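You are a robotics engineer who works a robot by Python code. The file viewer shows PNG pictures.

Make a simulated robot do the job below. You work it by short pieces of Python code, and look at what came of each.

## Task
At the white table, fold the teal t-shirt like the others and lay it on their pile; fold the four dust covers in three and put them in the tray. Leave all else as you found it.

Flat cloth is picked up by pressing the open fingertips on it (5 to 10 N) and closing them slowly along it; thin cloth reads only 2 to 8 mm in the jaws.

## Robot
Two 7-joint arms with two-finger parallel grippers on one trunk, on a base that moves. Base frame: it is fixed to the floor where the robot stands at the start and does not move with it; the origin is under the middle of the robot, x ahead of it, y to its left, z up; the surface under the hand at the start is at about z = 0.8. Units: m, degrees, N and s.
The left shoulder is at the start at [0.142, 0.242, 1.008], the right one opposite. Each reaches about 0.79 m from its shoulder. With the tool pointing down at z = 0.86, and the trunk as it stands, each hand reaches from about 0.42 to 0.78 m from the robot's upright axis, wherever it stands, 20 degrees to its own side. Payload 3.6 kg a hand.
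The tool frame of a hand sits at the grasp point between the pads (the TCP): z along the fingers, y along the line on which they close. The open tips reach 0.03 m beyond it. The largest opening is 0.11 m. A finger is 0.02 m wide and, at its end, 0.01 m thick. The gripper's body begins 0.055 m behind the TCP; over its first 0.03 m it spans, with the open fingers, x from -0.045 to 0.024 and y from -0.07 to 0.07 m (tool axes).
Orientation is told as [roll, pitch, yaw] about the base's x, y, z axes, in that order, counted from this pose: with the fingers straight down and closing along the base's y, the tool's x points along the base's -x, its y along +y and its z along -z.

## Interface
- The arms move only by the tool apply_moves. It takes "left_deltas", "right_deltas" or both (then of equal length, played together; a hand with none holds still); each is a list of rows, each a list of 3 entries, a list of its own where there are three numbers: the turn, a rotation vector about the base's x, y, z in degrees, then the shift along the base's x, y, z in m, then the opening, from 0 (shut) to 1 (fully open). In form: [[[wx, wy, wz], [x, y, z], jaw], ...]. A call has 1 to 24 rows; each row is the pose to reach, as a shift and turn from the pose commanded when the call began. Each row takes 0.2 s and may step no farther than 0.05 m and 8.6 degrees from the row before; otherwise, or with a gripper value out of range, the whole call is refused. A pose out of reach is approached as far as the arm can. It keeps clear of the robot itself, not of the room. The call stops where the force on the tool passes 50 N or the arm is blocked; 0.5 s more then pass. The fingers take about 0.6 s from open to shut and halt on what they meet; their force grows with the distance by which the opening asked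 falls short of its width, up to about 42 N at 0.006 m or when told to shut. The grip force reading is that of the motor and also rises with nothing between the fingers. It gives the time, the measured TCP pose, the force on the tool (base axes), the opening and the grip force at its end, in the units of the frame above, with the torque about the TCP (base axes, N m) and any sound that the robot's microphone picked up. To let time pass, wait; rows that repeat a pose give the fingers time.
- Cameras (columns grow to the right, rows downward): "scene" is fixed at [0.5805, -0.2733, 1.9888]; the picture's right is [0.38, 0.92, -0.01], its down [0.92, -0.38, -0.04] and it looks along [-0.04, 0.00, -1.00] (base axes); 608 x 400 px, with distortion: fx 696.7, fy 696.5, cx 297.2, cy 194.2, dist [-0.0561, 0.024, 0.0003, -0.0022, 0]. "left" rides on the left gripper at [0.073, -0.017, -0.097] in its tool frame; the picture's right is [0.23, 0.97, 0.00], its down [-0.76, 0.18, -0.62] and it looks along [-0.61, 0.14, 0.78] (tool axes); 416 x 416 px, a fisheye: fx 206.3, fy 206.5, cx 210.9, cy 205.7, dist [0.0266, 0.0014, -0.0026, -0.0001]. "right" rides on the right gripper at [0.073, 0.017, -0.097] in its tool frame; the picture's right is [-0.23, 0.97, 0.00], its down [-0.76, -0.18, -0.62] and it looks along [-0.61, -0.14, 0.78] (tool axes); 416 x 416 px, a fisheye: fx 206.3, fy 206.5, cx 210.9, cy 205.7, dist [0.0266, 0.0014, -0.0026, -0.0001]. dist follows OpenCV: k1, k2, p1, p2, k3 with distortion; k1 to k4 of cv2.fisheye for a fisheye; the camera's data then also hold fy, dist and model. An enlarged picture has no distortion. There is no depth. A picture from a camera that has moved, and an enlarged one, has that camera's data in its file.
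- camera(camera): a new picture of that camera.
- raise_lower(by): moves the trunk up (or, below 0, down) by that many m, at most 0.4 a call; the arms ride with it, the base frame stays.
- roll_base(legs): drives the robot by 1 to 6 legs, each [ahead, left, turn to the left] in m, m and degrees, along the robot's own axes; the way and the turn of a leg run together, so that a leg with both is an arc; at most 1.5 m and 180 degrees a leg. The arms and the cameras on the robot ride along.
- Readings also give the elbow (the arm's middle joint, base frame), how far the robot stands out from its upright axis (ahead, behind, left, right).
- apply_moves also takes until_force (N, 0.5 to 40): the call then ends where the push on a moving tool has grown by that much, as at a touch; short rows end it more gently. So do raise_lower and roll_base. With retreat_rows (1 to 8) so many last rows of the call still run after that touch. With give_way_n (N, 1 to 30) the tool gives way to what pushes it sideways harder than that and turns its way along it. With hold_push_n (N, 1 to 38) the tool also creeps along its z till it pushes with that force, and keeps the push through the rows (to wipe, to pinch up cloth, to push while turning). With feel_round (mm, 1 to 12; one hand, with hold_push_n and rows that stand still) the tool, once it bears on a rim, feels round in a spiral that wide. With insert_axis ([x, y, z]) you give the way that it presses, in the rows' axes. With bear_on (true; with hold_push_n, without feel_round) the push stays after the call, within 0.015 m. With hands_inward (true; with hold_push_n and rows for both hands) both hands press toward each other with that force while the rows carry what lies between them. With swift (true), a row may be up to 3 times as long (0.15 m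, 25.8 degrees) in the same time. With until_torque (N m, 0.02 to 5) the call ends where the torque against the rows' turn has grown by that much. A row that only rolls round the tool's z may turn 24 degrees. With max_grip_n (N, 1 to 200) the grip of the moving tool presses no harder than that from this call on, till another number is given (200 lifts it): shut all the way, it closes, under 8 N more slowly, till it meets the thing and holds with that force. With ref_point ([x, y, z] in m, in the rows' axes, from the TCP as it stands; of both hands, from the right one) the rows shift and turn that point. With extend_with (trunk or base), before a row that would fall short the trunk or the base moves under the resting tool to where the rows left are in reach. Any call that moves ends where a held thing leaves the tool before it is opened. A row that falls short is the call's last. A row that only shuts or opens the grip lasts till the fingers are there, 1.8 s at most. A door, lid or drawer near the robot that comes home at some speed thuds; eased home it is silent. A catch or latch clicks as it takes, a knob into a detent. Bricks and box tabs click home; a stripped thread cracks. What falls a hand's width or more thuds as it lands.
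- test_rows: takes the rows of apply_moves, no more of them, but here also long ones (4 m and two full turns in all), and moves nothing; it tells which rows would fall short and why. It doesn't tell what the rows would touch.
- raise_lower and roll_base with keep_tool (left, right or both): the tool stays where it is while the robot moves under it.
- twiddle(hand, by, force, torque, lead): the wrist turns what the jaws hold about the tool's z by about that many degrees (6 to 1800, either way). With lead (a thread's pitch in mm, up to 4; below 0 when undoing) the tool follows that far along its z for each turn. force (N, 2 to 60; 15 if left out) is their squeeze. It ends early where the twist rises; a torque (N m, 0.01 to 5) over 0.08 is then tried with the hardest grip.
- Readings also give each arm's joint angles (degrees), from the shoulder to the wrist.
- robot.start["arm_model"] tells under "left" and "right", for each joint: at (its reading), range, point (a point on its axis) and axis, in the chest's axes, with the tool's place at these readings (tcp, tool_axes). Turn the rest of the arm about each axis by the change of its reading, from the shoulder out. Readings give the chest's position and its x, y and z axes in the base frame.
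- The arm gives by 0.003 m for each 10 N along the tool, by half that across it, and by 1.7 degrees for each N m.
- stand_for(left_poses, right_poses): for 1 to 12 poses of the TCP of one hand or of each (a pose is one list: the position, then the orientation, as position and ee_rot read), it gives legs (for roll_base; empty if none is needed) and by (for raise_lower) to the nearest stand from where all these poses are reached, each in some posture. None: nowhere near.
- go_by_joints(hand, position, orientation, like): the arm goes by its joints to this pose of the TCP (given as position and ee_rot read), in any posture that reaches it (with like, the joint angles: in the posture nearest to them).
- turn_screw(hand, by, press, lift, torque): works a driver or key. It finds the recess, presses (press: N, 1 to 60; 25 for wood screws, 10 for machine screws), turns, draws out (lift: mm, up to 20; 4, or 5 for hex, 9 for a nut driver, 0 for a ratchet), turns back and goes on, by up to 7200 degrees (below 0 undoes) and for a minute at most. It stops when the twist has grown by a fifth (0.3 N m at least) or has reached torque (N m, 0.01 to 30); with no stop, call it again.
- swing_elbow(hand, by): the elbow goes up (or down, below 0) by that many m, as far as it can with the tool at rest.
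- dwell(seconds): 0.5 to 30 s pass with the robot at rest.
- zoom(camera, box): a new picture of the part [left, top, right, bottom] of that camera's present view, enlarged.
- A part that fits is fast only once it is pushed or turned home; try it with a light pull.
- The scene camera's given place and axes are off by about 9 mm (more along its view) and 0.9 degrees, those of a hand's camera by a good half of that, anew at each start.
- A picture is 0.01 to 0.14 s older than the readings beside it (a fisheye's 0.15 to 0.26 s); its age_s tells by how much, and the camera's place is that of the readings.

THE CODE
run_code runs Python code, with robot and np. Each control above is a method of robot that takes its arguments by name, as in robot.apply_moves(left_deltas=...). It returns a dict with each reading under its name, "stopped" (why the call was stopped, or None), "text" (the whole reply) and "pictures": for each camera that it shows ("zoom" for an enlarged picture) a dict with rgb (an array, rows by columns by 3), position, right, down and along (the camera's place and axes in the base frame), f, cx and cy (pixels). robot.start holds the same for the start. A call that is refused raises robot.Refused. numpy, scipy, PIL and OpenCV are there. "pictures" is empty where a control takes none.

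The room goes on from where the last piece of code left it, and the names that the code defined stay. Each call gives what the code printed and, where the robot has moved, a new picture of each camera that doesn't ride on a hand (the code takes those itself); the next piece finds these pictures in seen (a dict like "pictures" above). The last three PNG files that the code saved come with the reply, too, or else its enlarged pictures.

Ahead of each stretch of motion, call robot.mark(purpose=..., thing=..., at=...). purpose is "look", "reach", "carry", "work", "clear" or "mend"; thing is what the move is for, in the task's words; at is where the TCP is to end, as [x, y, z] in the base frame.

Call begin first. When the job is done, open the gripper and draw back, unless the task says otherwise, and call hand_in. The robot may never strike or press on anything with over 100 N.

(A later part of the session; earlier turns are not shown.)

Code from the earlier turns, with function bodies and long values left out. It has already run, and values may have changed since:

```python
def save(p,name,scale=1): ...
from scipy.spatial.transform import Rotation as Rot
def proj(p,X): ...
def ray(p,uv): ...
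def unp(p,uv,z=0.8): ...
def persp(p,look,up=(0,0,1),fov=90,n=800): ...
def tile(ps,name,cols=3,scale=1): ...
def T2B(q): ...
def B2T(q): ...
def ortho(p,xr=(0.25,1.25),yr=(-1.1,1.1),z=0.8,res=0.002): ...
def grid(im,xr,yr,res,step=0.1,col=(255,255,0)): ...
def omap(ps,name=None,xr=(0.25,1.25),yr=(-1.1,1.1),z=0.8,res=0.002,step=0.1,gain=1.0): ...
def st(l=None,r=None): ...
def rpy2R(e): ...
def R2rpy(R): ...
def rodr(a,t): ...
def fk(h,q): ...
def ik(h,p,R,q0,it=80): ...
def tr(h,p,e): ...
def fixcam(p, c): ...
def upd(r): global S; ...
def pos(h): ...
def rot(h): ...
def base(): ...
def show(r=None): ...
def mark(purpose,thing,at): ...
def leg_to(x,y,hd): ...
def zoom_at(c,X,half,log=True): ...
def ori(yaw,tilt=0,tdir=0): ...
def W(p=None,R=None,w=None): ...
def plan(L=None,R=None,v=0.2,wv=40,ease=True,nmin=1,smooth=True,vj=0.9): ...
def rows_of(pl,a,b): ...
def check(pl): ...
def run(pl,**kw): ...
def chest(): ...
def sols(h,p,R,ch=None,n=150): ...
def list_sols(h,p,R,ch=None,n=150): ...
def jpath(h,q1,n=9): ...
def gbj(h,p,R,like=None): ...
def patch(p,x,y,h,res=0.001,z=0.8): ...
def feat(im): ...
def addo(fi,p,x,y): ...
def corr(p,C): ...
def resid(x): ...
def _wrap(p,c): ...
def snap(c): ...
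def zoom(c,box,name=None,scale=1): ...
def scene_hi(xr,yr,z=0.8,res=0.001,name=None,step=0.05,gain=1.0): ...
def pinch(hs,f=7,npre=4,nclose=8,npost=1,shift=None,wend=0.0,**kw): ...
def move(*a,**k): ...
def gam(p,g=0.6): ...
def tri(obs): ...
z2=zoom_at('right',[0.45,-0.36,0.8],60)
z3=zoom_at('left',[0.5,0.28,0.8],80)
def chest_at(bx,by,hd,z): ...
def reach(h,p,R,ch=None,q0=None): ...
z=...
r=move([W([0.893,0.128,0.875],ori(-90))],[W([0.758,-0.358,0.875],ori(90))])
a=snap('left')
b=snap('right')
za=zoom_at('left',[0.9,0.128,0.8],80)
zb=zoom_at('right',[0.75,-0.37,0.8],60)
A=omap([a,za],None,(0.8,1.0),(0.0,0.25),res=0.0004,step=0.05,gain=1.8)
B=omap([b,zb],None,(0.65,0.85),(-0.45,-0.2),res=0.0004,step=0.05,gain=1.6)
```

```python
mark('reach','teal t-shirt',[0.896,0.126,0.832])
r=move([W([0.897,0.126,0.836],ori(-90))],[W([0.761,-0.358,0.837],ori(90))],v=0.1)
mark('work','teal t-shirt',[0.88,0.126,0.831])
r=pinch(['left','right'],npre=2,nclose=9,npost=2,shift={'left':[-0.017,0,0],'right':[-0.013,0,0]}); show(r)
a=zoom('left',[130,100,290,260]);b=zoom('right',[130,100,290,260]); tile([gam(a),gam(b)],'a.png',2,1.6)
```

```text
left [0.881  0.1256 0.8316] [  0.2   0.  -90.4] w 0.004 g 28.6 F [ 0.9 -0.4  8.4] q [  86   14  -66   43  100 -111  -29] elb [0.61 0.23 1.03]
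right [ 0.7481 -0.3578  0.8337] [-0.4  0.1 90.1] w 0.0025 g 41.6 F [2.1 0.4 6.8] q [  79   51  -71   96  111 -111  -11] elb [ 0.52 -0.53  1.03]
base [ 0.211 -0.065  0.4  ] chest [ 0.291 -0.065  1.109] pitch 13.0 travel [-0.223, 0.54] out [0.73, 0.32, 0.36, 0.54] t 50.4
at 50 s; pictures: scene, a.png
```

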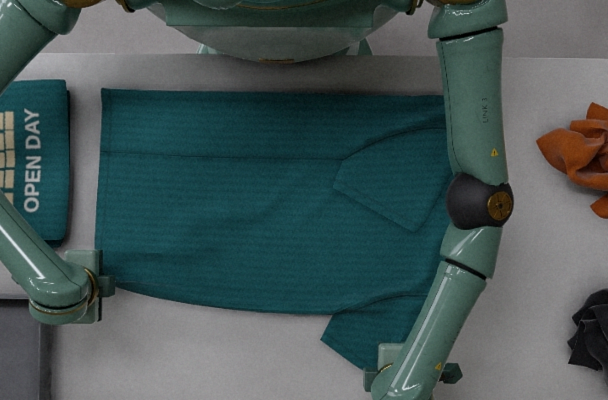

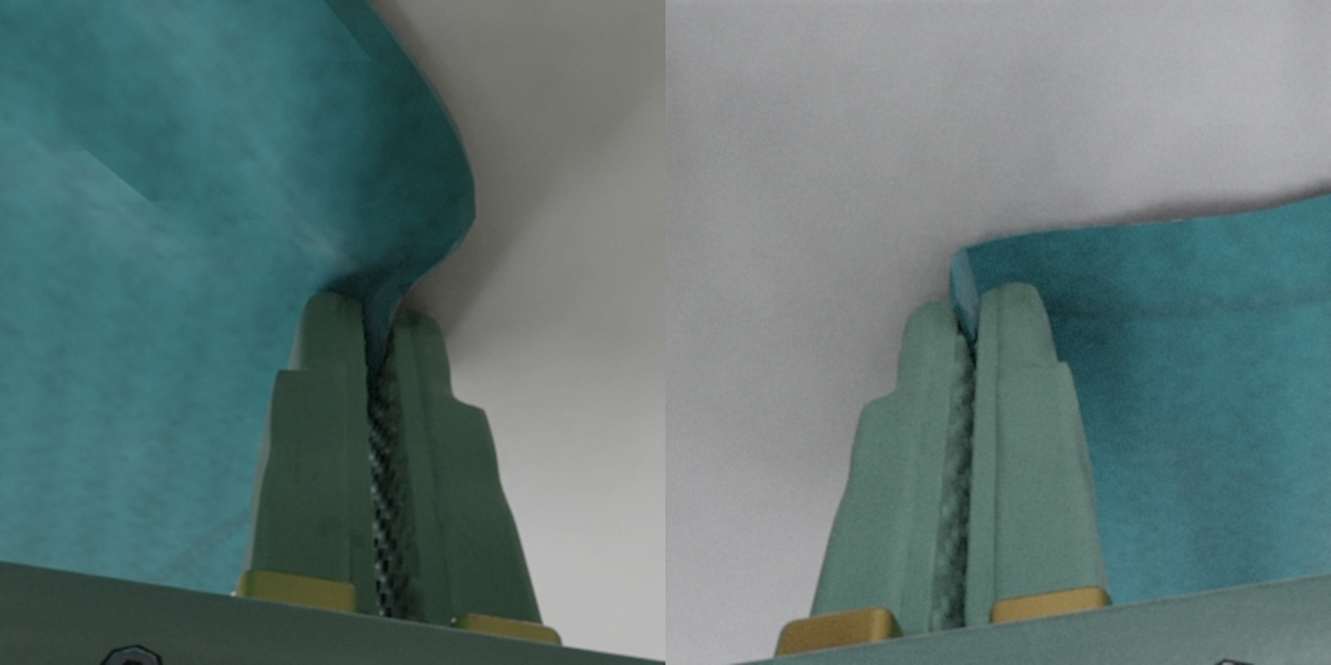

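```python
def tipW(tip,R,w=None): return W(np.array(tip,float)-R[:,2]*0.03,R,w)
def tip(h): return pos(h)+rot(h)[:,2]*0.03
def arc(phis,tilts):
    L_=[];R_=[]
    for ph,tl in zip(phis,tilts):
        c,s=np.cos(np.radians(ph)),np.sin(np.radians(ph)); u=ph/180
        L_.append(tipW([0.701+0.181*c,0.126+0.022*u,0.804+0.165*s+0.018*u],ori(-90,tl)))
        R_.append(tipW([0.692+0.057*c-0.008*u,-0.358+0.004*u,0.805+0.052*s+0.016*u],ori(90,tl)))
    return L_,R_
mark('work','teal t-shirt',[0.70,0.137,1.0])
L_,R_=arc([30,60,90],[0,5,15]); r=move(L_,R_,v=0.15); show(r)
r=upd(robot.raise_lower(by=0.2,keep_tool='both')); show(r)
a=snap('left');b=snap('right'); tile([gam(a),gam(b)],'a.png',2,1.5)
L_,R_=arc([120,150,175],[25,37,45]); move(L_,R_,v=0.15,dry=True)
```

```text
left [0.6924 0.1377 1.0026] [ 14.8  -0.2 -89.9] w 0.004 g 29.7 F [ 0.5 -0.1 -0.3] q [ 101   49  -71  121  128 -126   24] elb [0.54 0.39 1.1 ]
right [ 0.6794 -0.3561  0.8911] [-14.6   0.1  89.9] w 0.0025 g 42.1 F [ 0.6 -0.5 -0.1] q [  79   67  -68  126  103 -105    1] elb [ 0.45 -0.58  1.05]
base [ 0.211 -0.065  0.4  ] chest [ 0.292 -0.065  1.109] pitch 13.1 travel [-0.223, 0.54] out [0.52, 0.32, 0.53, 0.59] t 53.0
left [0.692  0.137  1.0019] [ 14.7  -0.3 -89.9] w 0.004 g 29.2 F [-0.   0.1 -0.3] q [  62   42  -71  105   86 -102    0] elb [0.47 0.37 1.18]
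right [ 0.6792 -0.3557  0.8897] [-14.7   0.2  89.8] w 0.0025 g 41.9 F [ 0.6 -0.5 -0.2] q [ 53  52 -77  96  72 -75 -18] elb [ 0.42 -0.53  1.17]
base [ 0.211 -0.065  0.4  ] chest [ 0.233 -0.066  1.308] pitch 3.5 travel [-0.423, 0.34] out [0.52, 0.32, 0.5, 0.54] t 56.7
10 rows: every row is in reach
at 58 s; pictures: scene, a.png
```

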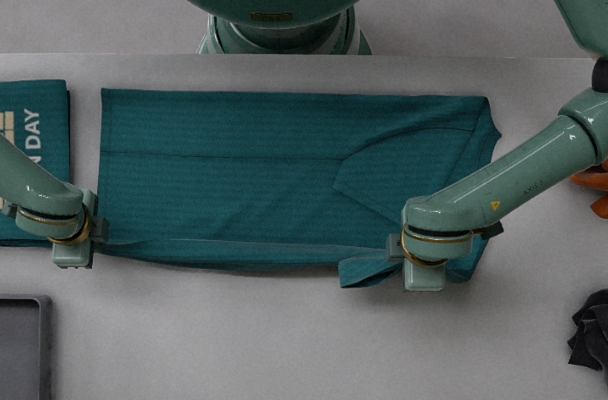

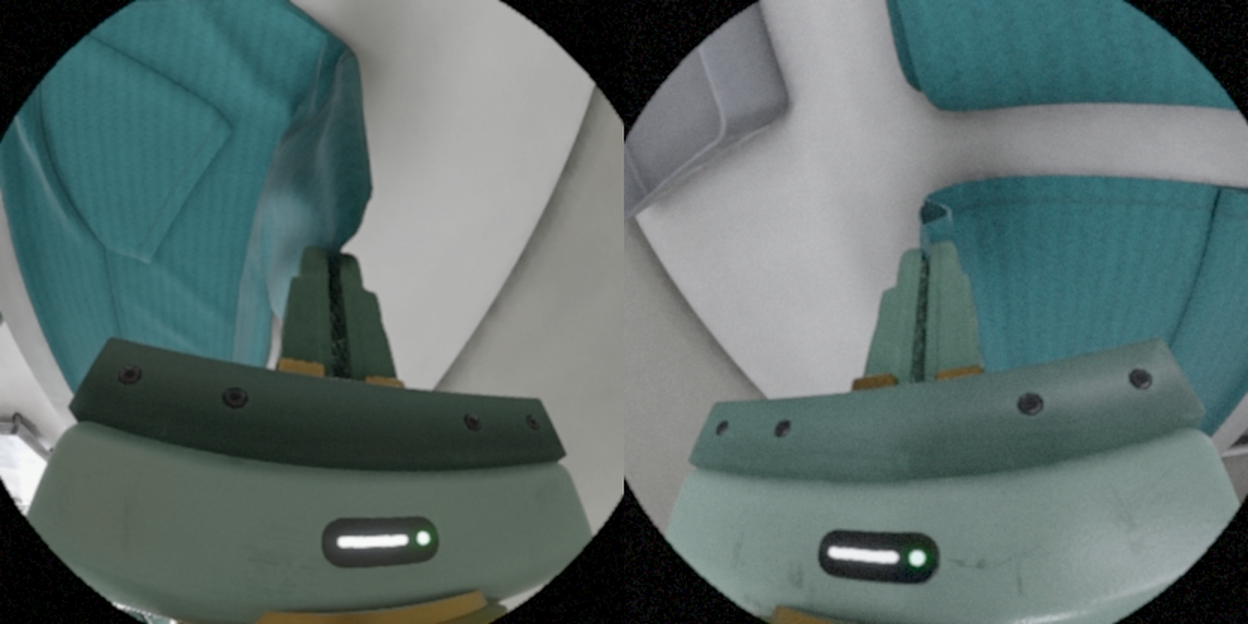

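```python
mark('work','teal t-shirt',[0.50,0.148,0.857])
r=move(L_,R_,v=0.15); show(r)
_=scene_hi((0.33,0.85),(-0.55,0.45),res=0.0008,name='b.png',gain=1.4)
a=snap('left');b=snap('right'); tile([gam(a),gam(b)],'a.png',2,1.5)
```

```text
left [0.4994 0.1472 0.8582] [ 45.2   0.1 -89.9] w 0.0037 g 29.0 F [ 0.  -0.1  0.3] q [ 24  53 -91 124  -2 -86  34] elb [0.32 0.41 1.11]
right [ 0.6056 -0.355   0.8462] [-45.    0.   90.4] w 0.0025 g 42.3 F [ 0.6 -0.3 -0.5] q [ 25  58 -74 110   2 -58  16] elb [ 0.33 -0.56  1.13]
base [ 0.211 -0.065  0.4  ] chest [ 0.233 -0.066  1.308] pitch 3.5 travel [-0.423, 0.34] out [0.42, 0.32, 0.54, 0.56] t 61.0
at 62 s; pictures: scene, b.png, a.png
```

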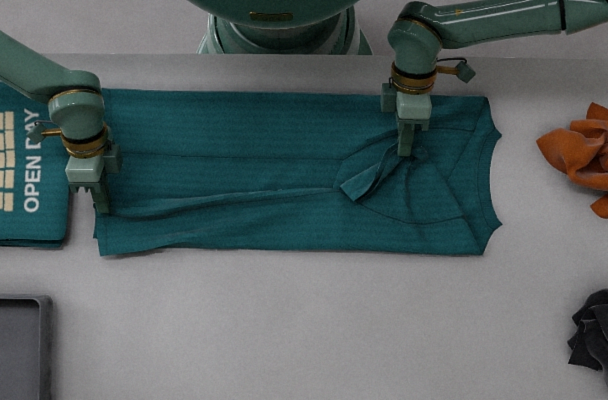

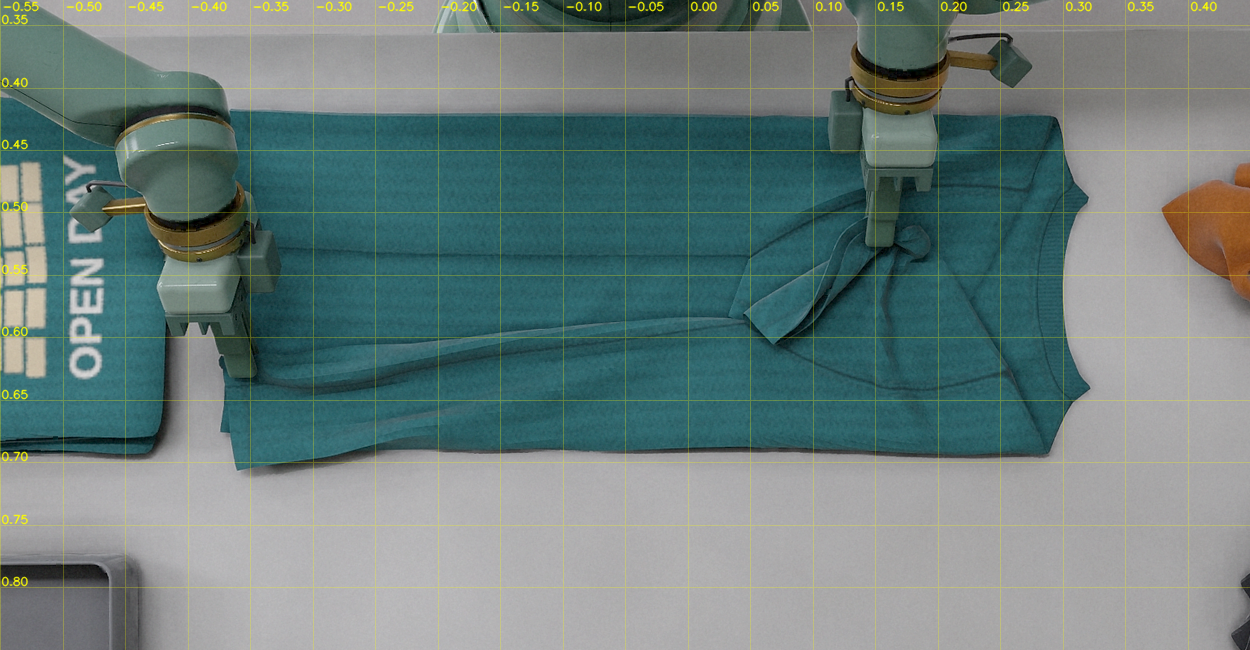

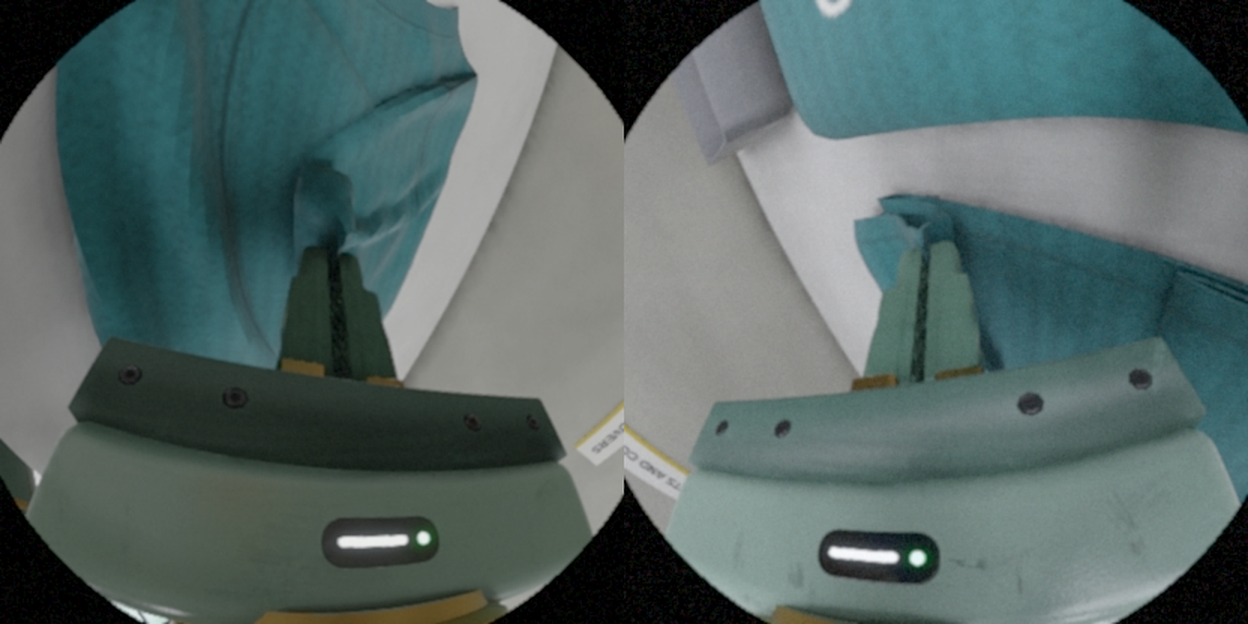

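```python
z1=zoom_at('scene',[0.66,-0.32,0.8],36); z2=zoom_at('scene',[0.56,0.13,0.8],40); z3=zoom('right',[140,100,240,200]); z4=zoom('left',[160,80,280,200])
tile([gam(z) for z in (z1,z2,z3,z4)],'a.png',2,1.1)
```

```text
at 62 s; pictures: a.png
```

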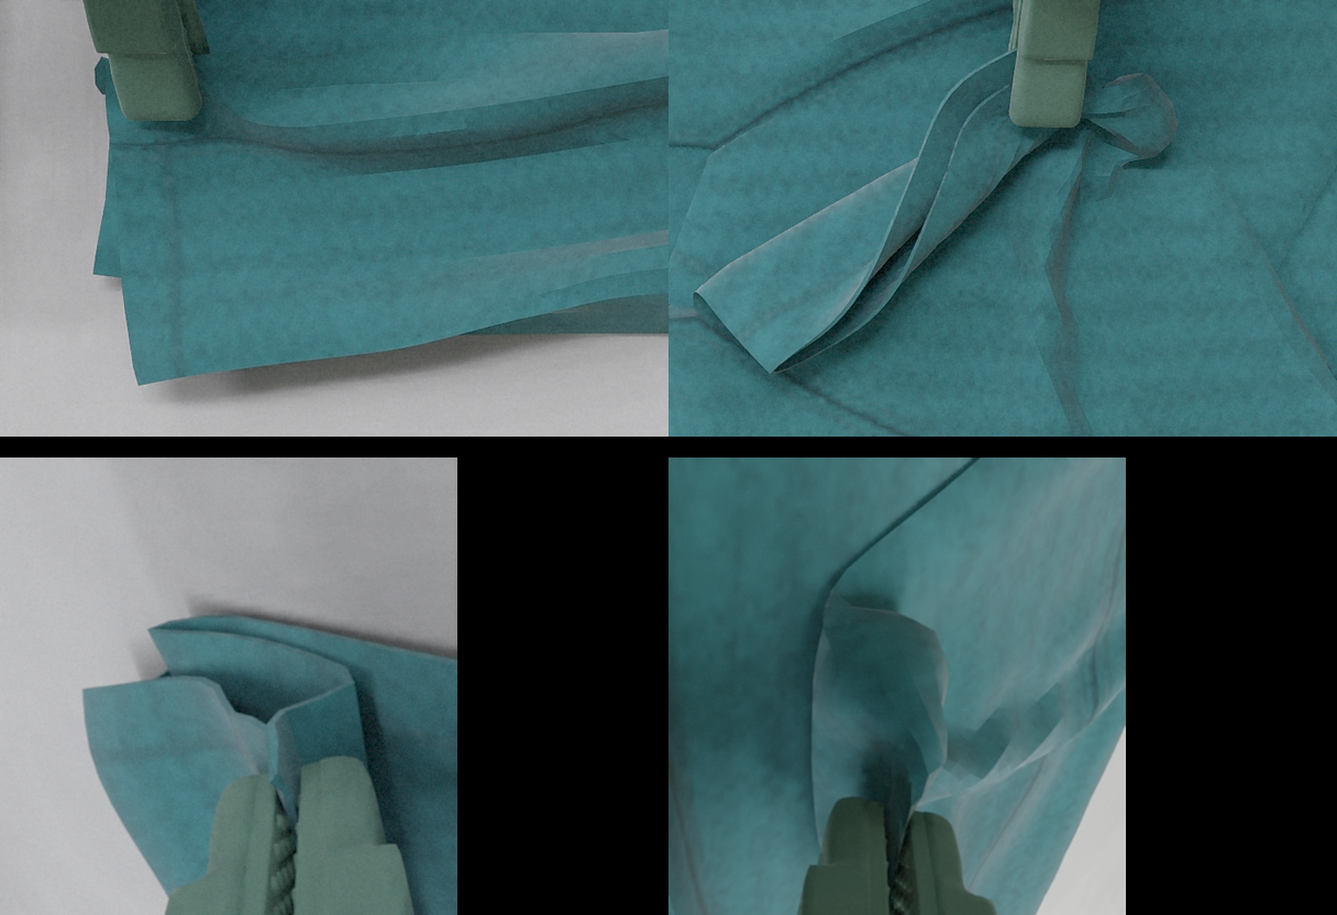

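```python
mark('work','teal t-shirt',[0.58,-0.355,0.846])
r=move(None,[W([0.579,-0.357,0.846])],v=0.08)
mark('clear','teal t-shirt',[0.48,0.147,0.91])
r=move([W(None,None,0.022),W([0.472,0.147,0.868]),W([0.48,0.147,0.91],ori(-90,35),0.04)],[W(None,None,0.022),W([0.55,-0.357,0.857]),W([0.535,-0.357,0.91],ori(90,35),0.04)],v=0.12,vj=0.4); show(r)
_=scene_hi((0.33,0.85),(-0.55,0.45),res=0.0008,name='b.png',gain=1.4)
z1=zoom_at('scene',[0.66,-0.32,0.8],36); z2=zoom_at('scene',[0.56,0.13,0.8],40); z3=zoom_at('right',[0.62,-0.36,0.8],70); z4=zoom_at('left',[0.56,0.13,0.8],80)
tile([gam(z) for z in (z1,z2,z3,z4)],'a.png',2,1.1)
```

```text
left [0.4803 0.1478 0.9095] [ 35.   -0.  -90.1] w 0.0397 g 0.1 F [-0.3  0.2  0. ] q [ 27  58 -87 138  19 -95  28] elb [0.33 0.43 1.13]
right [ 0.5352 -0.3575  0.9099] [-35.    0.   89.9] w 0.0406 g 0.1 F [ 0.7 -0.4  0. ] q [ 23  70 -72 131  21 -71  14] elb [ 0.31 -0.59  1.19]
base [ 0.211 -0.065  0.4  ] chest [ 0.232 -0.066  1.309] pitch 3.5 travel [-0.423, 0.34] out [0.36, 0.32, 0.55, 0.59] t 65.2
at 65 s; pictures: scene, b.png, a.png
```

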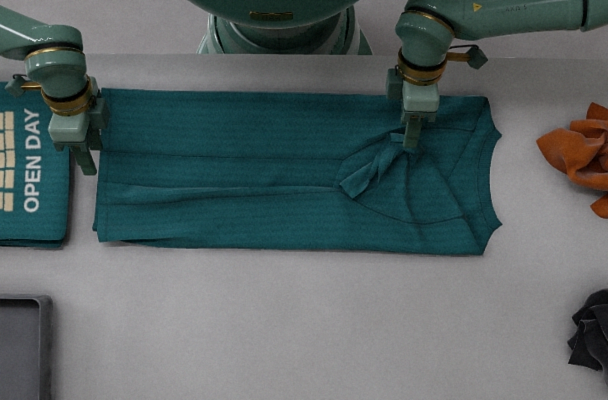

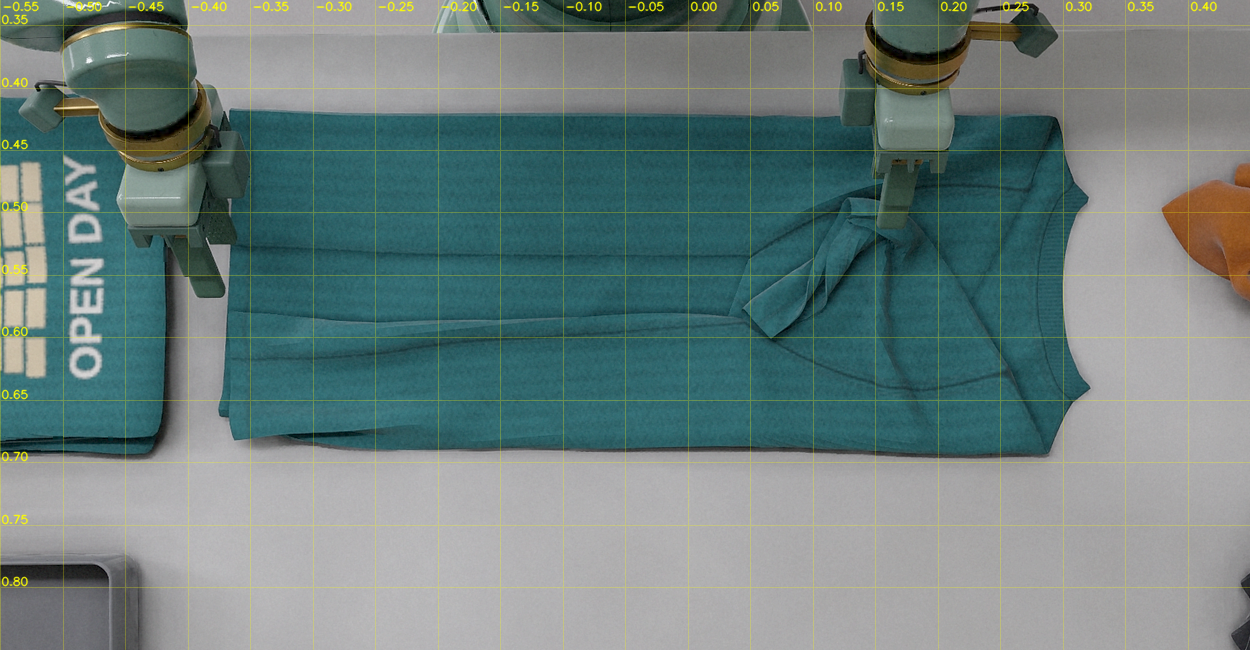

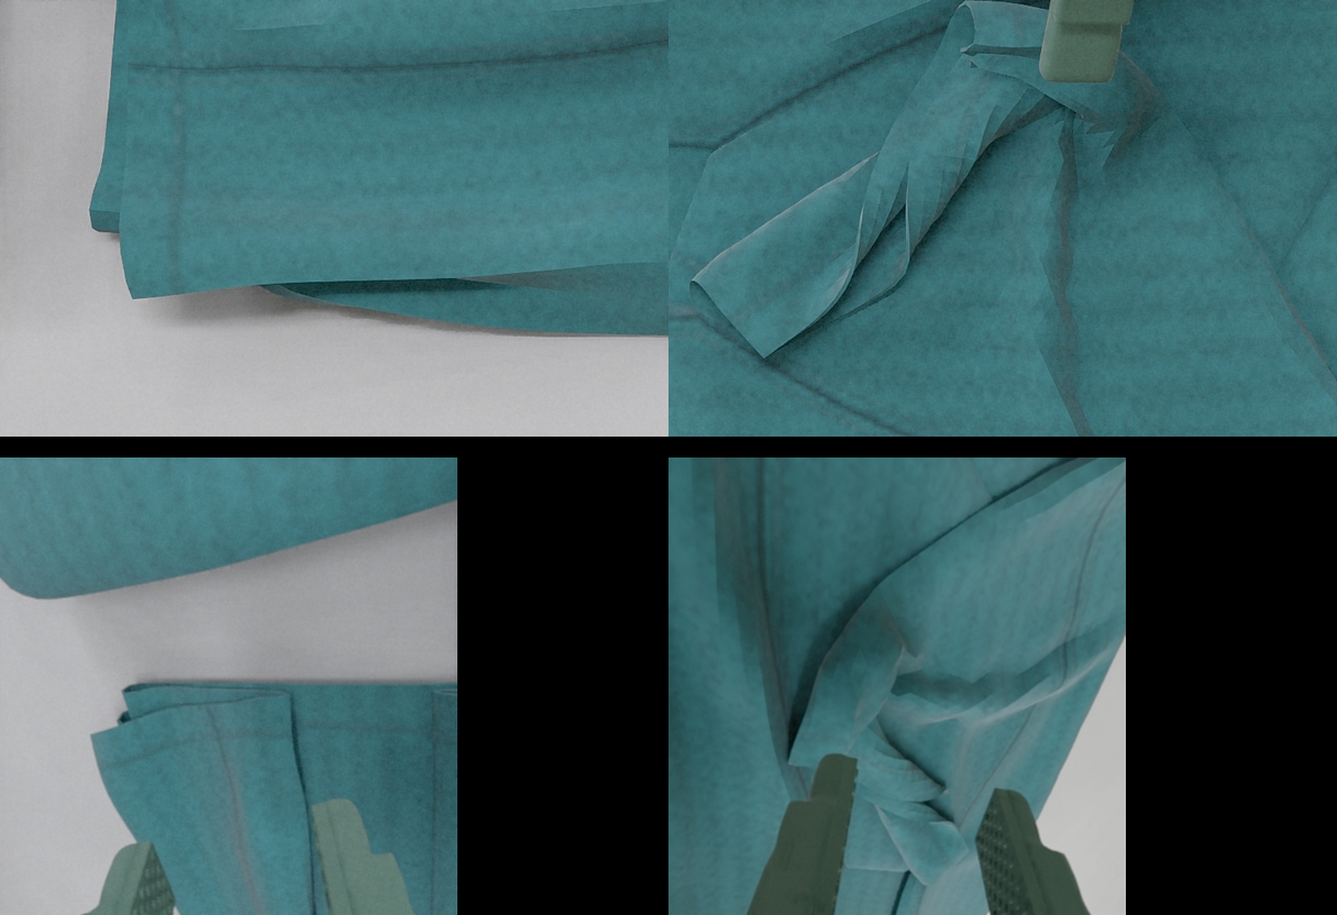

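```python
def t2(u,v): return (u/1.1-608,v/1.1)
def t4(u,v): return (u/1.1-608,v/1.1-416)
print(tri([(z2,t2(766,357)),(z4,t4(927,885))]))
print(tri([(z2,t2(693,283)),(z4,t4(846,868))]))
print(tri([(z2,t2(1072,110)),(z4,t4(880,715))]))
print(tri([(z2,t2(965,3)),(z4,t4(790,764))]))
z5=zoom('left',[170,130,290,250]); z6=zoom_at('right',[0.56,0.1,0.81],34); z7=zoom_at('scene',[0.53,0.12,0.8],40)
tile([gam(z) for z in (z5,z6,z7)],'a.png',2,1.4)
```

```text
(array([0.5883, 0.053 , 0.8312]), [0.0178, 0.0178])
(array([0.5628, 0.0344, 0.784 ]), [0.0176, 0.0176])
(array([0.5212, 0.1529, 0.8282]), [0.0056, 0.0056])
(array([0.489 , 0.1245, 0.8157]), [0.0022, 0.0022])
at 65 s; pictures: a.png
```

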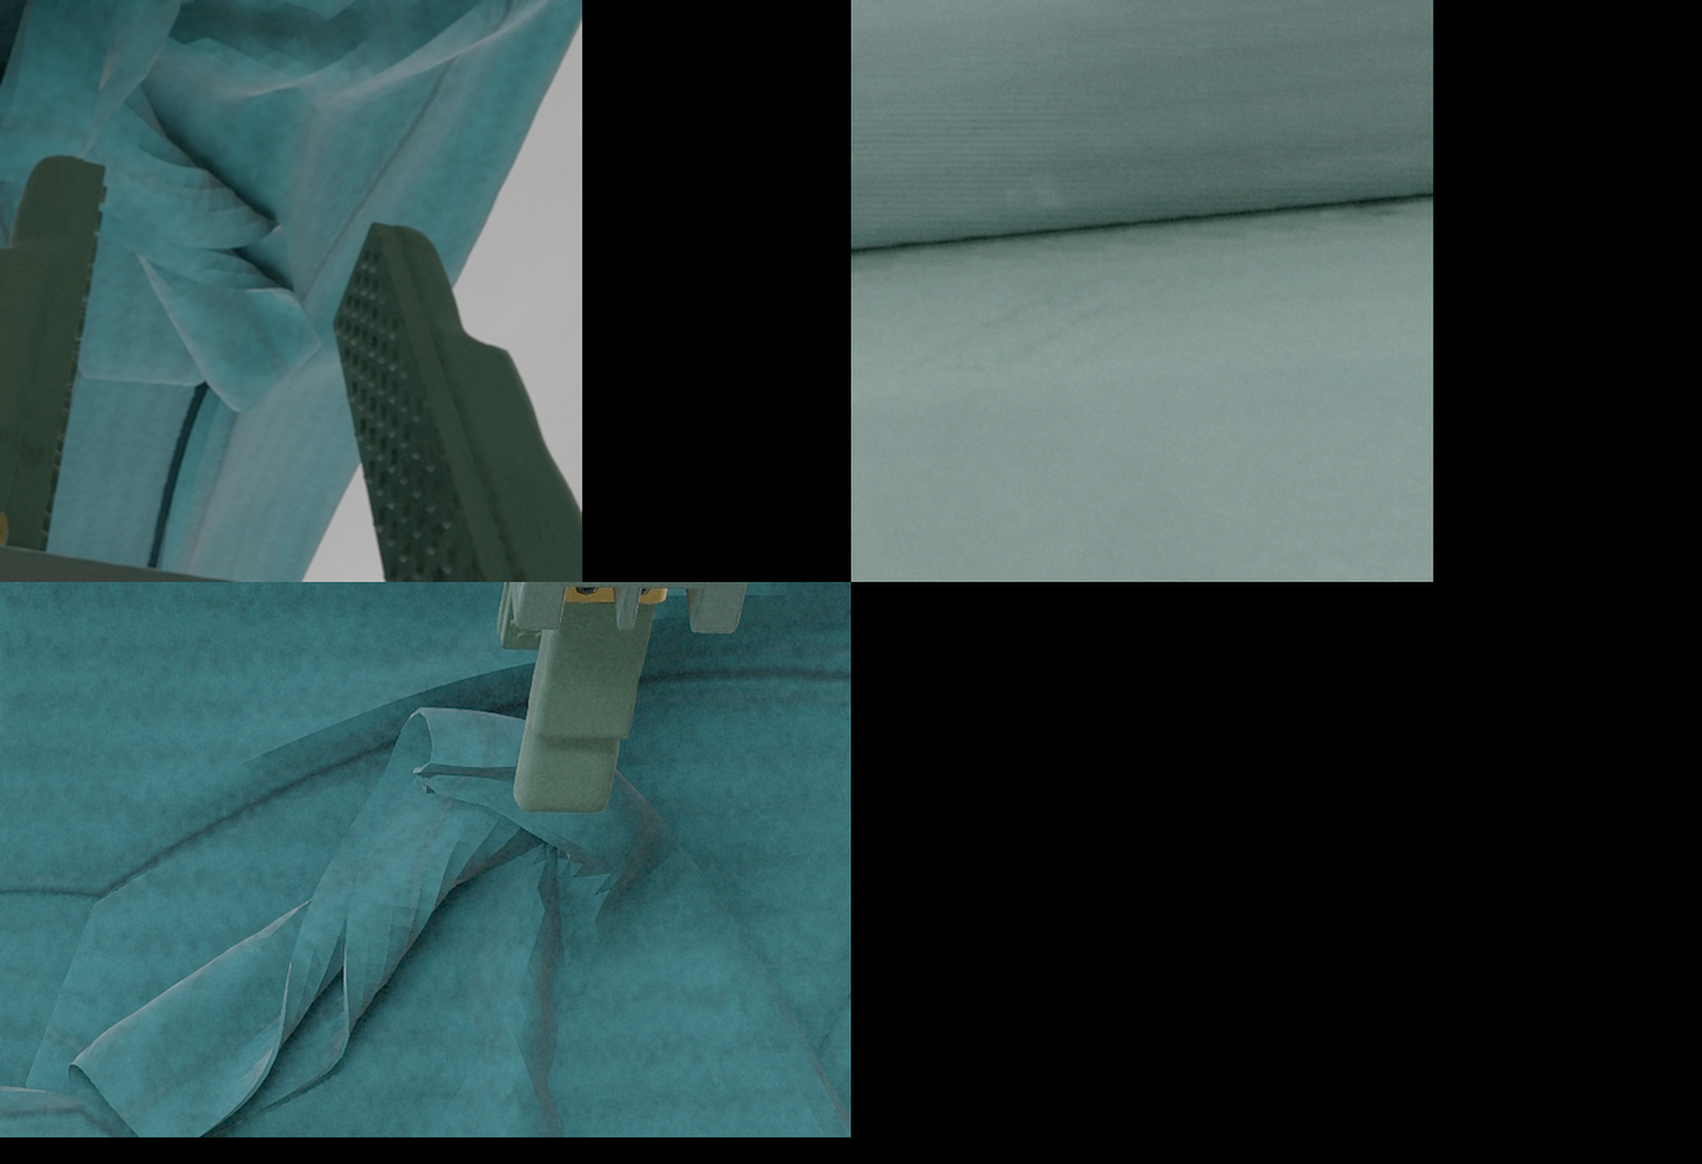

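```python
mark('work','teal t-shirt',[0.50,0.045,0.846])
r=move([W([0.57,0.135,0.885],ori(-128,5),0.045),W([0.580,0.131,0.847],ori(-133)),W([0.54,0.088,0.845]),W([0.498,0.043,0.845]),W([0.49,0.03,0.89])],None,v=0.12); show(r)
_=scene_hi((0.33,0.85),(-0.55,0.45),res=0.0008,name='b.png',gain=1.4)
z2=zoom_at('scene',[0.56,0.13,0.8],50); z4=zoom_at('left',[0.54,0.1,0.8],100)
tile([gam(z) for z in (z2,z4)],'a.png',2,1.1)
```

```text
left [0.4903 0.0299 0.8907] [ 1.000e-01  2.000e-01 -1.326e+02] w 0.0428 g 0.0 F [ 0.   0.  -0.2] q [  54   31  -95  118   80 -102  -11] elb [0.46 0.31 1.13]
right [ 0.5354 -0.3573  0.9098] [-35.   -0.1  89.9] w 0.0406 g 0.0 F [ 0.8 -0.1  0.1] q [ 23  70 -72 131  21 -71  14] elb [ 0.31 -0.59  1.19]
base [ 0.211 -0.065  0.4  ] chest [ 0.232 -0.066  1.309] pitch 3.5 travel [-0.423, 0.34] out [0.36, 0.32, 0.44, 0.59] t 68.8
at 69 s; pictures: scene, b.png, a.png
```

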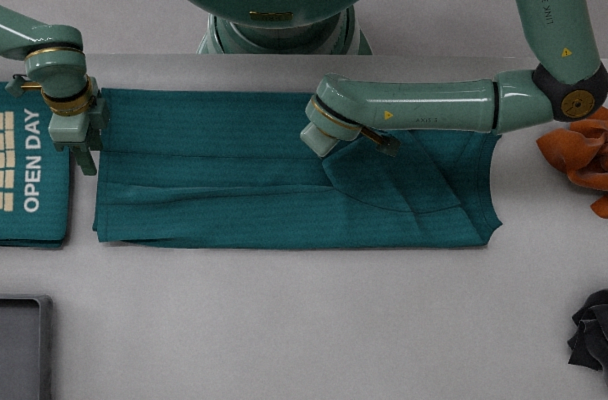

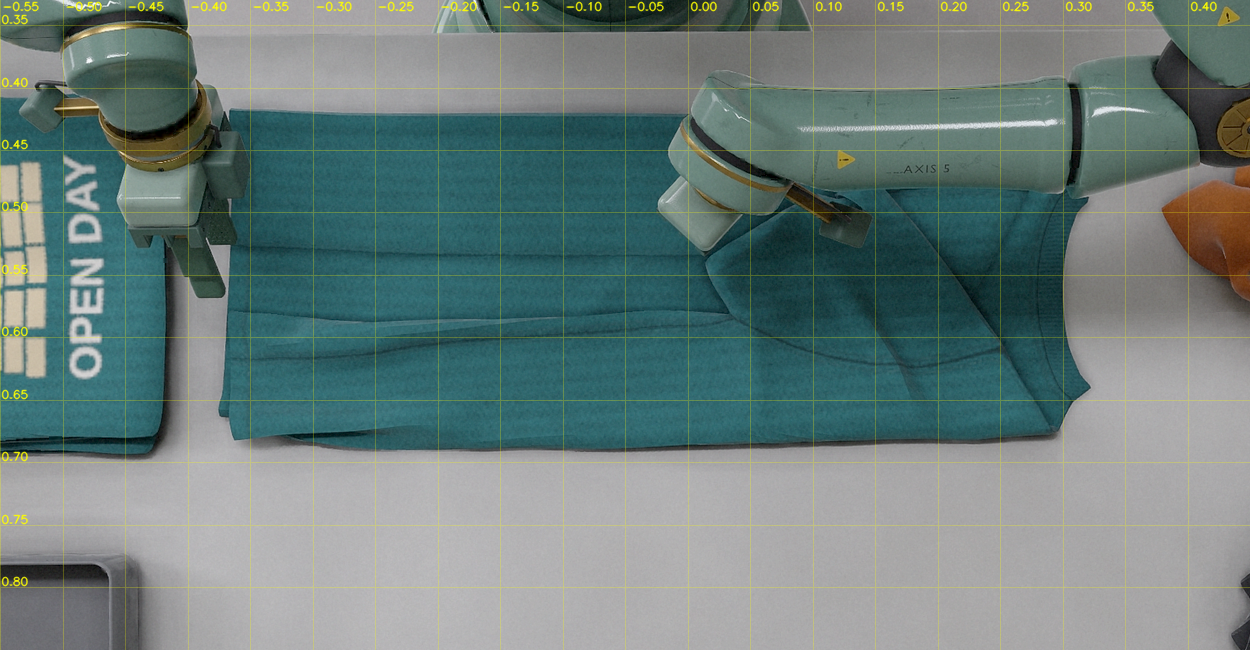

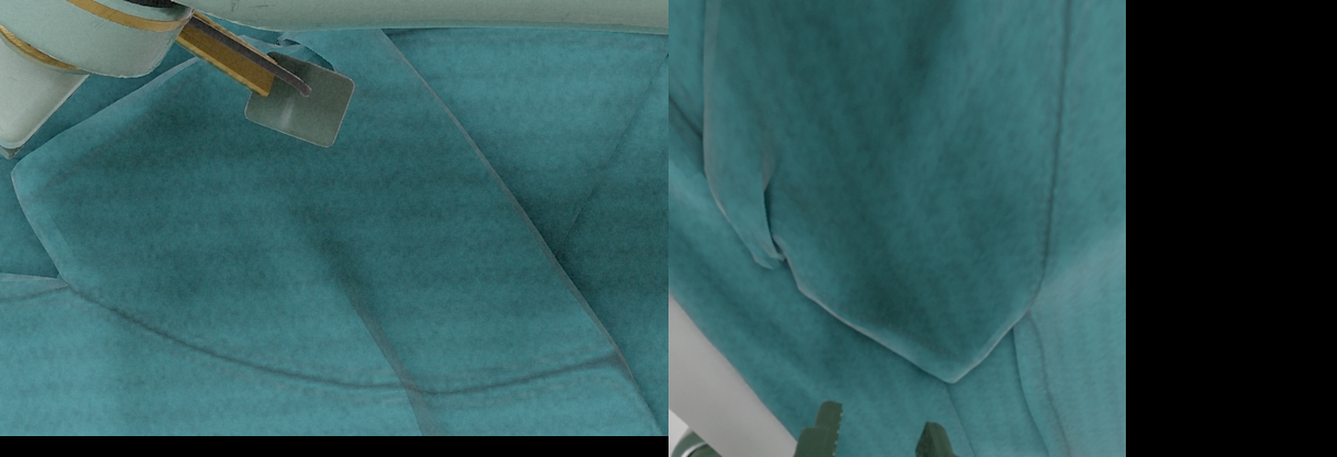

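```python
def emu(ch,L=None,R=None):
    cp,ca=chest(); vp,va=ch; M=ca@va.T; kw={}
    for h,ws in(('left',L),('right',R)):
        if ws:
            kw[h+'_deltas']=[[[float(x) for x in T2B(Rot.from_matrix(M@w[1]@rot(h).T).as_rotvec(degrees=True))],[float(x) for x in T2B(cp+M@(w[0]-vp)-pos(h))],0.0] for w in ws]
    return robot.test_rows(**kw)['text']
import re
def short(t): return 'ok' if 'every row' in t else ' / '.join(re.sub(r'; (another|the last|with extend).*','',l).replace(' hand would fall short: row','').replace('(1 is at the shoulder)','') for l in t.split('\n'))
def pair(y,z,tl=0,td=90,xf=0.652,xn=0.445): return tipW([xf,y,z],ori(0,tl,td)),tipW([xn,y,z],ori(0,tl,td))
for Xb,hd,zt in ((0.08,-15,1.18),(0.10,-25,1.18),(0.12,-35,1.18),(0.06,-25,1.14)):
    ch=chest_at(Xb,0,hd,zt); print(Xb,hd,zt)
    for nm,seq in (('lowR',[(0,0.9,0,0)]+[(y,0.80,0,0) for y in(-0.1,-0.15,-0.2,-0.25,-0.3,-0.35)]),
                   ('lowL',[(0,0.9,0,0)]+[(y,0.825,35,-90) for y in(-0.1,-0.05,0,0.05,0.1,0.15)]),
                   ('pile',[(0,0.9,0,0)]+[(y,0.865,35,90) for y in(0,-0.05,-0.1,-0.15,-0.2,-0.25)]),
                   ('high',[(0,0.9,0,0)]+[(y,1.18,35,90) for y in(0,0.05,0.1,0.15,0.2,0.25)])):
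        ps=[pair(*s) for s in seq]; print('  ',nm,short(emu(ch,[p[0] for p in ps],[p[1] for p in ps])))
```

```text
0.08 -15 1.18
   lowR left 4, 5, 6, 7 (row 4: joint 2 at its end ; short by 0.019 m and 0.0 degrees; no clear posture reaches the last pose from here; it does with the base 0.141 m ahead and -0.141 to the left
   lowL right 4, 5, 6, 7 (row 4: joint 2, 6 at its end ; short by 0.021 m and 0.0 degrees; no clear posture reaches the last pose from here; it does with the base 0.0 m ahead and 0.2 to the left and the trunk moved by -0.3
   pile left 4, 5, 6, 7 (row 4: the arm is stretched; short by 0.036 m and 0.0 degrees; no clear posture reaches the last pose from here; it does with the base 0.141 m ahead and -0.141 to the left
   high left 2, 3, 4, 5, 6, 7 (row 2: joint 5 at its end ; short by 0.073 m and 12.0 degrees / right 5, 6, 7 (row 5: the arm would meet the other arm; short by 0.027 m and 0.0 degrees; no clear posture reaches the last pose from here; it does with the base 0.071 m ahead and 0.071 to the left; it does with the tool turned by [15.0, -2.0, 2.0] degrees about the base axes
0.1 -25 1.18
   lowR left 6, 7 (row 6: the arm is stretched; short by 0.038 m and 0.0 degrees; no clear posture reaches the last pose from here; it does with the base 0.1 m ahead and 0.0 to the left and the trunk moved by -0.15
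   lowL right 3, 4, 5, 6, 7 (row 3: joint 2, 6 at its end ; short by 0.023 m and 0.0 degrees; no clear posture reaches the last pose from here; it does with the base -0.212 m ahead and 0.212 to the left and the trunk moved by -0.15
   pile left 5, 6, 7 (row 5: the arm is stretched; short by 0.007 m and 0.0 degrees; no clear posture reaches the last pose from here; it does with the base 0.071 m ahead and -0.071 to the left and the trunk moved by -0.15
   high left 2, 3, 4, 5, 6, 7 (row 2: joint 5 at its end ; short by 0.074 m and 12.0 degrees / right 5, 6, 7 (row 5: the arm would meet the other arm; short by 0.014 m and 0.0 degrees; no clear posture reaches the last pose from here; it does with the base 0.0 m ahead and 0.1 to the left
0.12 -35 1.18
   lowR left 7 (row 7: the arm is stretched; short by 0.018 m and 0.0 degrees / right 1, 2, 3, 4, 5, 6, 7 (row 1: the arm would meet the robot's body; short by 0.292 m and 35.0 degrees
   lowL right 1, 2, 3, 4, 5, 6, 7 (row 1: the arm would meet the robot's body; short by 0.292 m and 35.0 degrees; no clear posture reaches the last pose from here; it does with the base 0.318 m ahead and 0.318 to the left
   pile left 7 (row 7: the arm is stretched; short by 0.036 m and 0.0 degrees / right 1, 2, 3, 4, 5, 6, 7 (row 1: the arm would meet the robot's body; short by 0.292 m and 35.0 degrees
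   high left 2, 3, 4, 5, 6, 7 (row 2: joint 5 at its end ; short by 0.074 m and 12.0 degrees / right 1, 2, 3, 4, 5, 6, 7 (row 1: the arm would meet the robot's body; short by 0.292 m and 35.0 degrees; no clear posture reaches the last pose from here; it does with the base -0.141 m ahead and 0.141 to the left
0.06 -25 1.14
   lowR left 6, 7 (row 6: the arm is stretched; short by 0.048 m and 0.0 degrees; no clear posture reaches the last pose from here; it does with the base 0.071 m ahead and -0.071 to the left and the trunk moved by -0.15
   lowL right 3, 4, 5, 6, 7 (row 3: joint 2, 6 at its end ; short by 0.039 m and 0.0 degrees; no clear posture reaches the last pose from here; it does with the base -0.318 m ahead and 0.318 to the left and the trunk moved by -0.15
   pile left 5, 6, 7 (row 5: the arm is stretched; short by 0.018 m and 0.0 degrees; no clear posture reaches the last pose from here; it does with the base 0.2 m ahead and 0.0 to the left
   high left 2, 3, 4, 5, 6, 7 (row 2: joint 5 at its end ; short by 0.097 m and 17.0 degrees / right 5, 6, 7 (row 5: the arm would meet the other arm; short by 0.025 m and 0.0 degrees; no clear posture reaches the last pose from here; it does with the base 0.0 m ahead and 0.1 to the left
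at 69 s; pictures: scene
```

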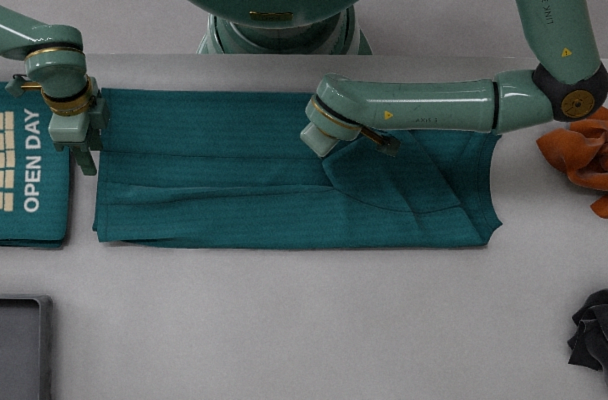

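```python
for Xb,hd,zt in ((0.12,-22,1.309),(0.10,-25,1.22),(0.08,-28,1.2),(0.08,-30,1.16)):
    ch=chest_at(Xb,0,hd,zt); print(Xb,hd,zt)
    for nm,seq in (('lowR',[(-0.08,0.9,0,0)]+[(y,0.80,0,0) for y in(-0.1,-0.13,-0.16,-0.2,-0.25,-0.3)]),
                   ('lowL',[(-0.08,0.9,0,0)]+[(y,0.825,15,-90) for y in(-0.1,-0.06,-0.03,0,0.03,0.06)]),
                   ('pile',[(-0.08,0.9,0,0)]+[(y,0.865,15,90) for y in(-0.05,-0.1,-0.15,-0.2,-0.25,-0.3)]),
                   ('high',[(-0.08,0.9,0,0)]+[(y,1.19,0,90) for y in(-0.05,0,0.04,0.08,0.12,0.16)])):
        ps=[pair(*s) for s in seq]; print('  ',nm,re.sub(r'; (no clear|it does).*?(?= / |$)','',short(emu(ch,[p[0] for p in ps],[p[1] for p in ps]))))
```

```text
0.12 -22 1.309
   lowR left 4, 5, 6, 7 (row 4: the arm is stretched; short by 0.016 m and 0.0 degrees
   lowL right 6, 7 (row 6: the arm would meet the robot's body; short by 0.03 m and 0.0 degrees
   pile left 4, 5, 6, 7 (row 4: the arm is stretched; short by 0.021 m and 0.0 degrees
   high right 6, 7 (row 6: joint 2 at its end ; short by 0.038 m and 0.0 degrees
0.1 -25 1.22
   lowR left 6, 7 (row 6: the arm is stretched; short by 0.018 m and 0.0 degrees
   lowL right 6, 7 (row 6: joint 2 at its end ; short by 0.028 m and 0.0 degrees
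   pile left 6, 7 (row 6: the arm is stretched; short by 0.052 m and 0.0 degrees
   high right 5, 6, 7 (row 5: joint 2, 5 at its end ; short by 0.021 m and 0.0 degrees
0.08 -28 1.2
   lowR left 7 (row 7: the arm is stretched; short by 0.052 m and 0.0 degrees
   lowL right 5, 6, 7 (row 5: joint 2 at its end ; short by 0.025 m and 0.0 degrees
   pile left 6, 7 (row 6: the arm is stretched; short by 0.04 m and 0.0 degrees
   high right 4, 5, 6, 7 (row 4: joint 2, 5 at its end ; short by 0.012 m and 0.0 degrees
0.08 -30 1.16
   lowR left 7 (row 7: the arm is stretched; short by 0.013 m and 0.0 degrees
   lowL right 4, 5, 6, 7 (row 4: joint 2 at its end ; short by 0.009 m and 0.0 degrees
   pile left 6, 7 (row 6: the arm is stretched; short by 0.007 m and 0.0 degrees
   high left 2, 3, 4, 5, 6, 7 (row 2: joint 5 at its end ; short by 0.019 m and 0.0 degrees / right 2, 3, 4, 5, 6, 7 (row 2: joint 5 at its end ; short by 0.017 m and 0.0 degrees
at 69 s; pictures: scene
```

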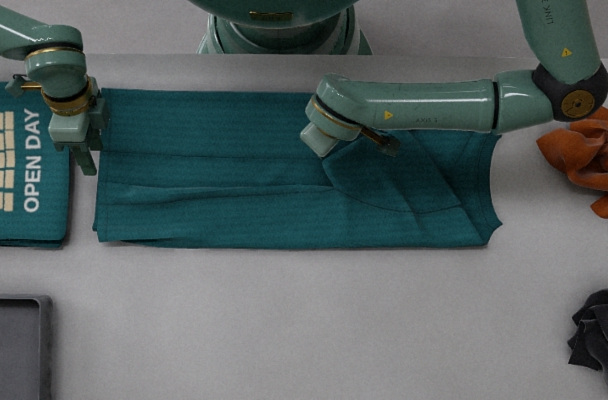

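```python
def drive(x,y,hd,**kw):
    r=upd(robot.roll_base(legs=[leg_to(x,y,hd)],**kw)); return r
mark('reach','teal t-shirt',[0.652,-0.355,0.875])
r=drive(0.10,-0.172,-25); show(r)
r=move([W([0.56,-0.22,0.94],ori(-170)),W([0.648,-0.358,0.965],ori(-180),0.04)],[W([0.37,-0.45,0.95],ori(30,12,-25)),W([0.443,-0.355,0.965],ori(0),0.04)],v=0.2); show(r)
r=upd(robot.raise_lower(by=-0.089)); show(r)
a=snap('left');b=snap('right')
za=zoom_at('left',[0.65,-0.36,0.8],80); zb=zoom_at('right',[0.445,-0.36,0.8],80)
A=omap([a,za],None,(0.55,0.75),(-0.45,-0.25),res=0.0004,step=0.05,gain=1.8); B=omap([b,zb],None,(0.35,0.55),(-0.45,-0.25),res=0.0004,step=0.05,gain=1.6)
tile([A,B,gam(za),gam(zb)],'a.png',2)
_=scene_hi((0.33,0.85),(-0.55,0.45),res=0.0008,name='b.png',gain=1.4)
```

```text
left [ 0.3906 -0.2063  0.8906] [ 0.000e+00  1.000e-01 -1.581e+02] w 0.0428 g 0.0 F [0.4 0.2 0.3] q [  54   31  -95  118   80 -102  -11] elb [0.49 0.06 1.13]
right [ 0.2656 -0.5752  0.9097] [-35.1  -0.1  64.5] w 0.0406 g 0.0 F [ 0.1 -0.5 -0.2] q [ 23  70 -72 131  21 -71  14] elb [-0.04 -0.69  1.19]
base [  0.096  -0.173 -25.1  ] chest [ 0.117 -0.183  1.309] pitch 3.4 travel [-0.423, 0.34] out [0.36, 0.31, 0.44, 0.59] t 70.9
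left [ 0.6484 -0.3579  0.9648] [ -0.2  -0.4 179.9] w 0.0397 g 0.2 F [-0.1  0.4 -0.2] q [ 74   1 -78  39  99 -99 -87] elb [ 0.49 -0.12  1.21]
right [ 0.4437 -0.3546  0.9649] [0.2 0.1 0.1] w 0.0406 g 0.0 F [-0.3 -0.7 -0.1] q [  50   12  -67   97   96 -131   93] elb [ 0.23 -0.54  1.1 ]
base [  0.096  -0.173 -25.1  ] chest [ 0.118 -0.182  1.309] pitch 3.5 travel [-0.423, 0.34] out [0.66, 0.31, 0.3, 0.34] t 73.6
left [ 0.6484 -0.3572  0.8765] [ 0.0e+00 -1.0e-01  1.8e+02] w 0.0397 g 0.0 F [-0.   0.5 -0.5] q [  66    2  -55   52   83 -114  -79] elb [ 0.5  -0.11  1.07]
right [ 0.4434 -0.3542  0.8765] [-0.   0.2 -0. ] w 0.0406 g 0.1 F [-0.3 -0.1 -0.1] q [  75   17  -93  102  100 -103   94] elb [ 0.28 -0.59  1.1 ]
base [  0.096  -0.173 -25.1  ] chest [ 0.136 -0.191  1.221] pitch 6.8 travel [-0.334, 0.429] out [0.66, 0.31, 0.31, 0.35] t 75.2
at 75 s; pictures: scene, a.png, b.png
```

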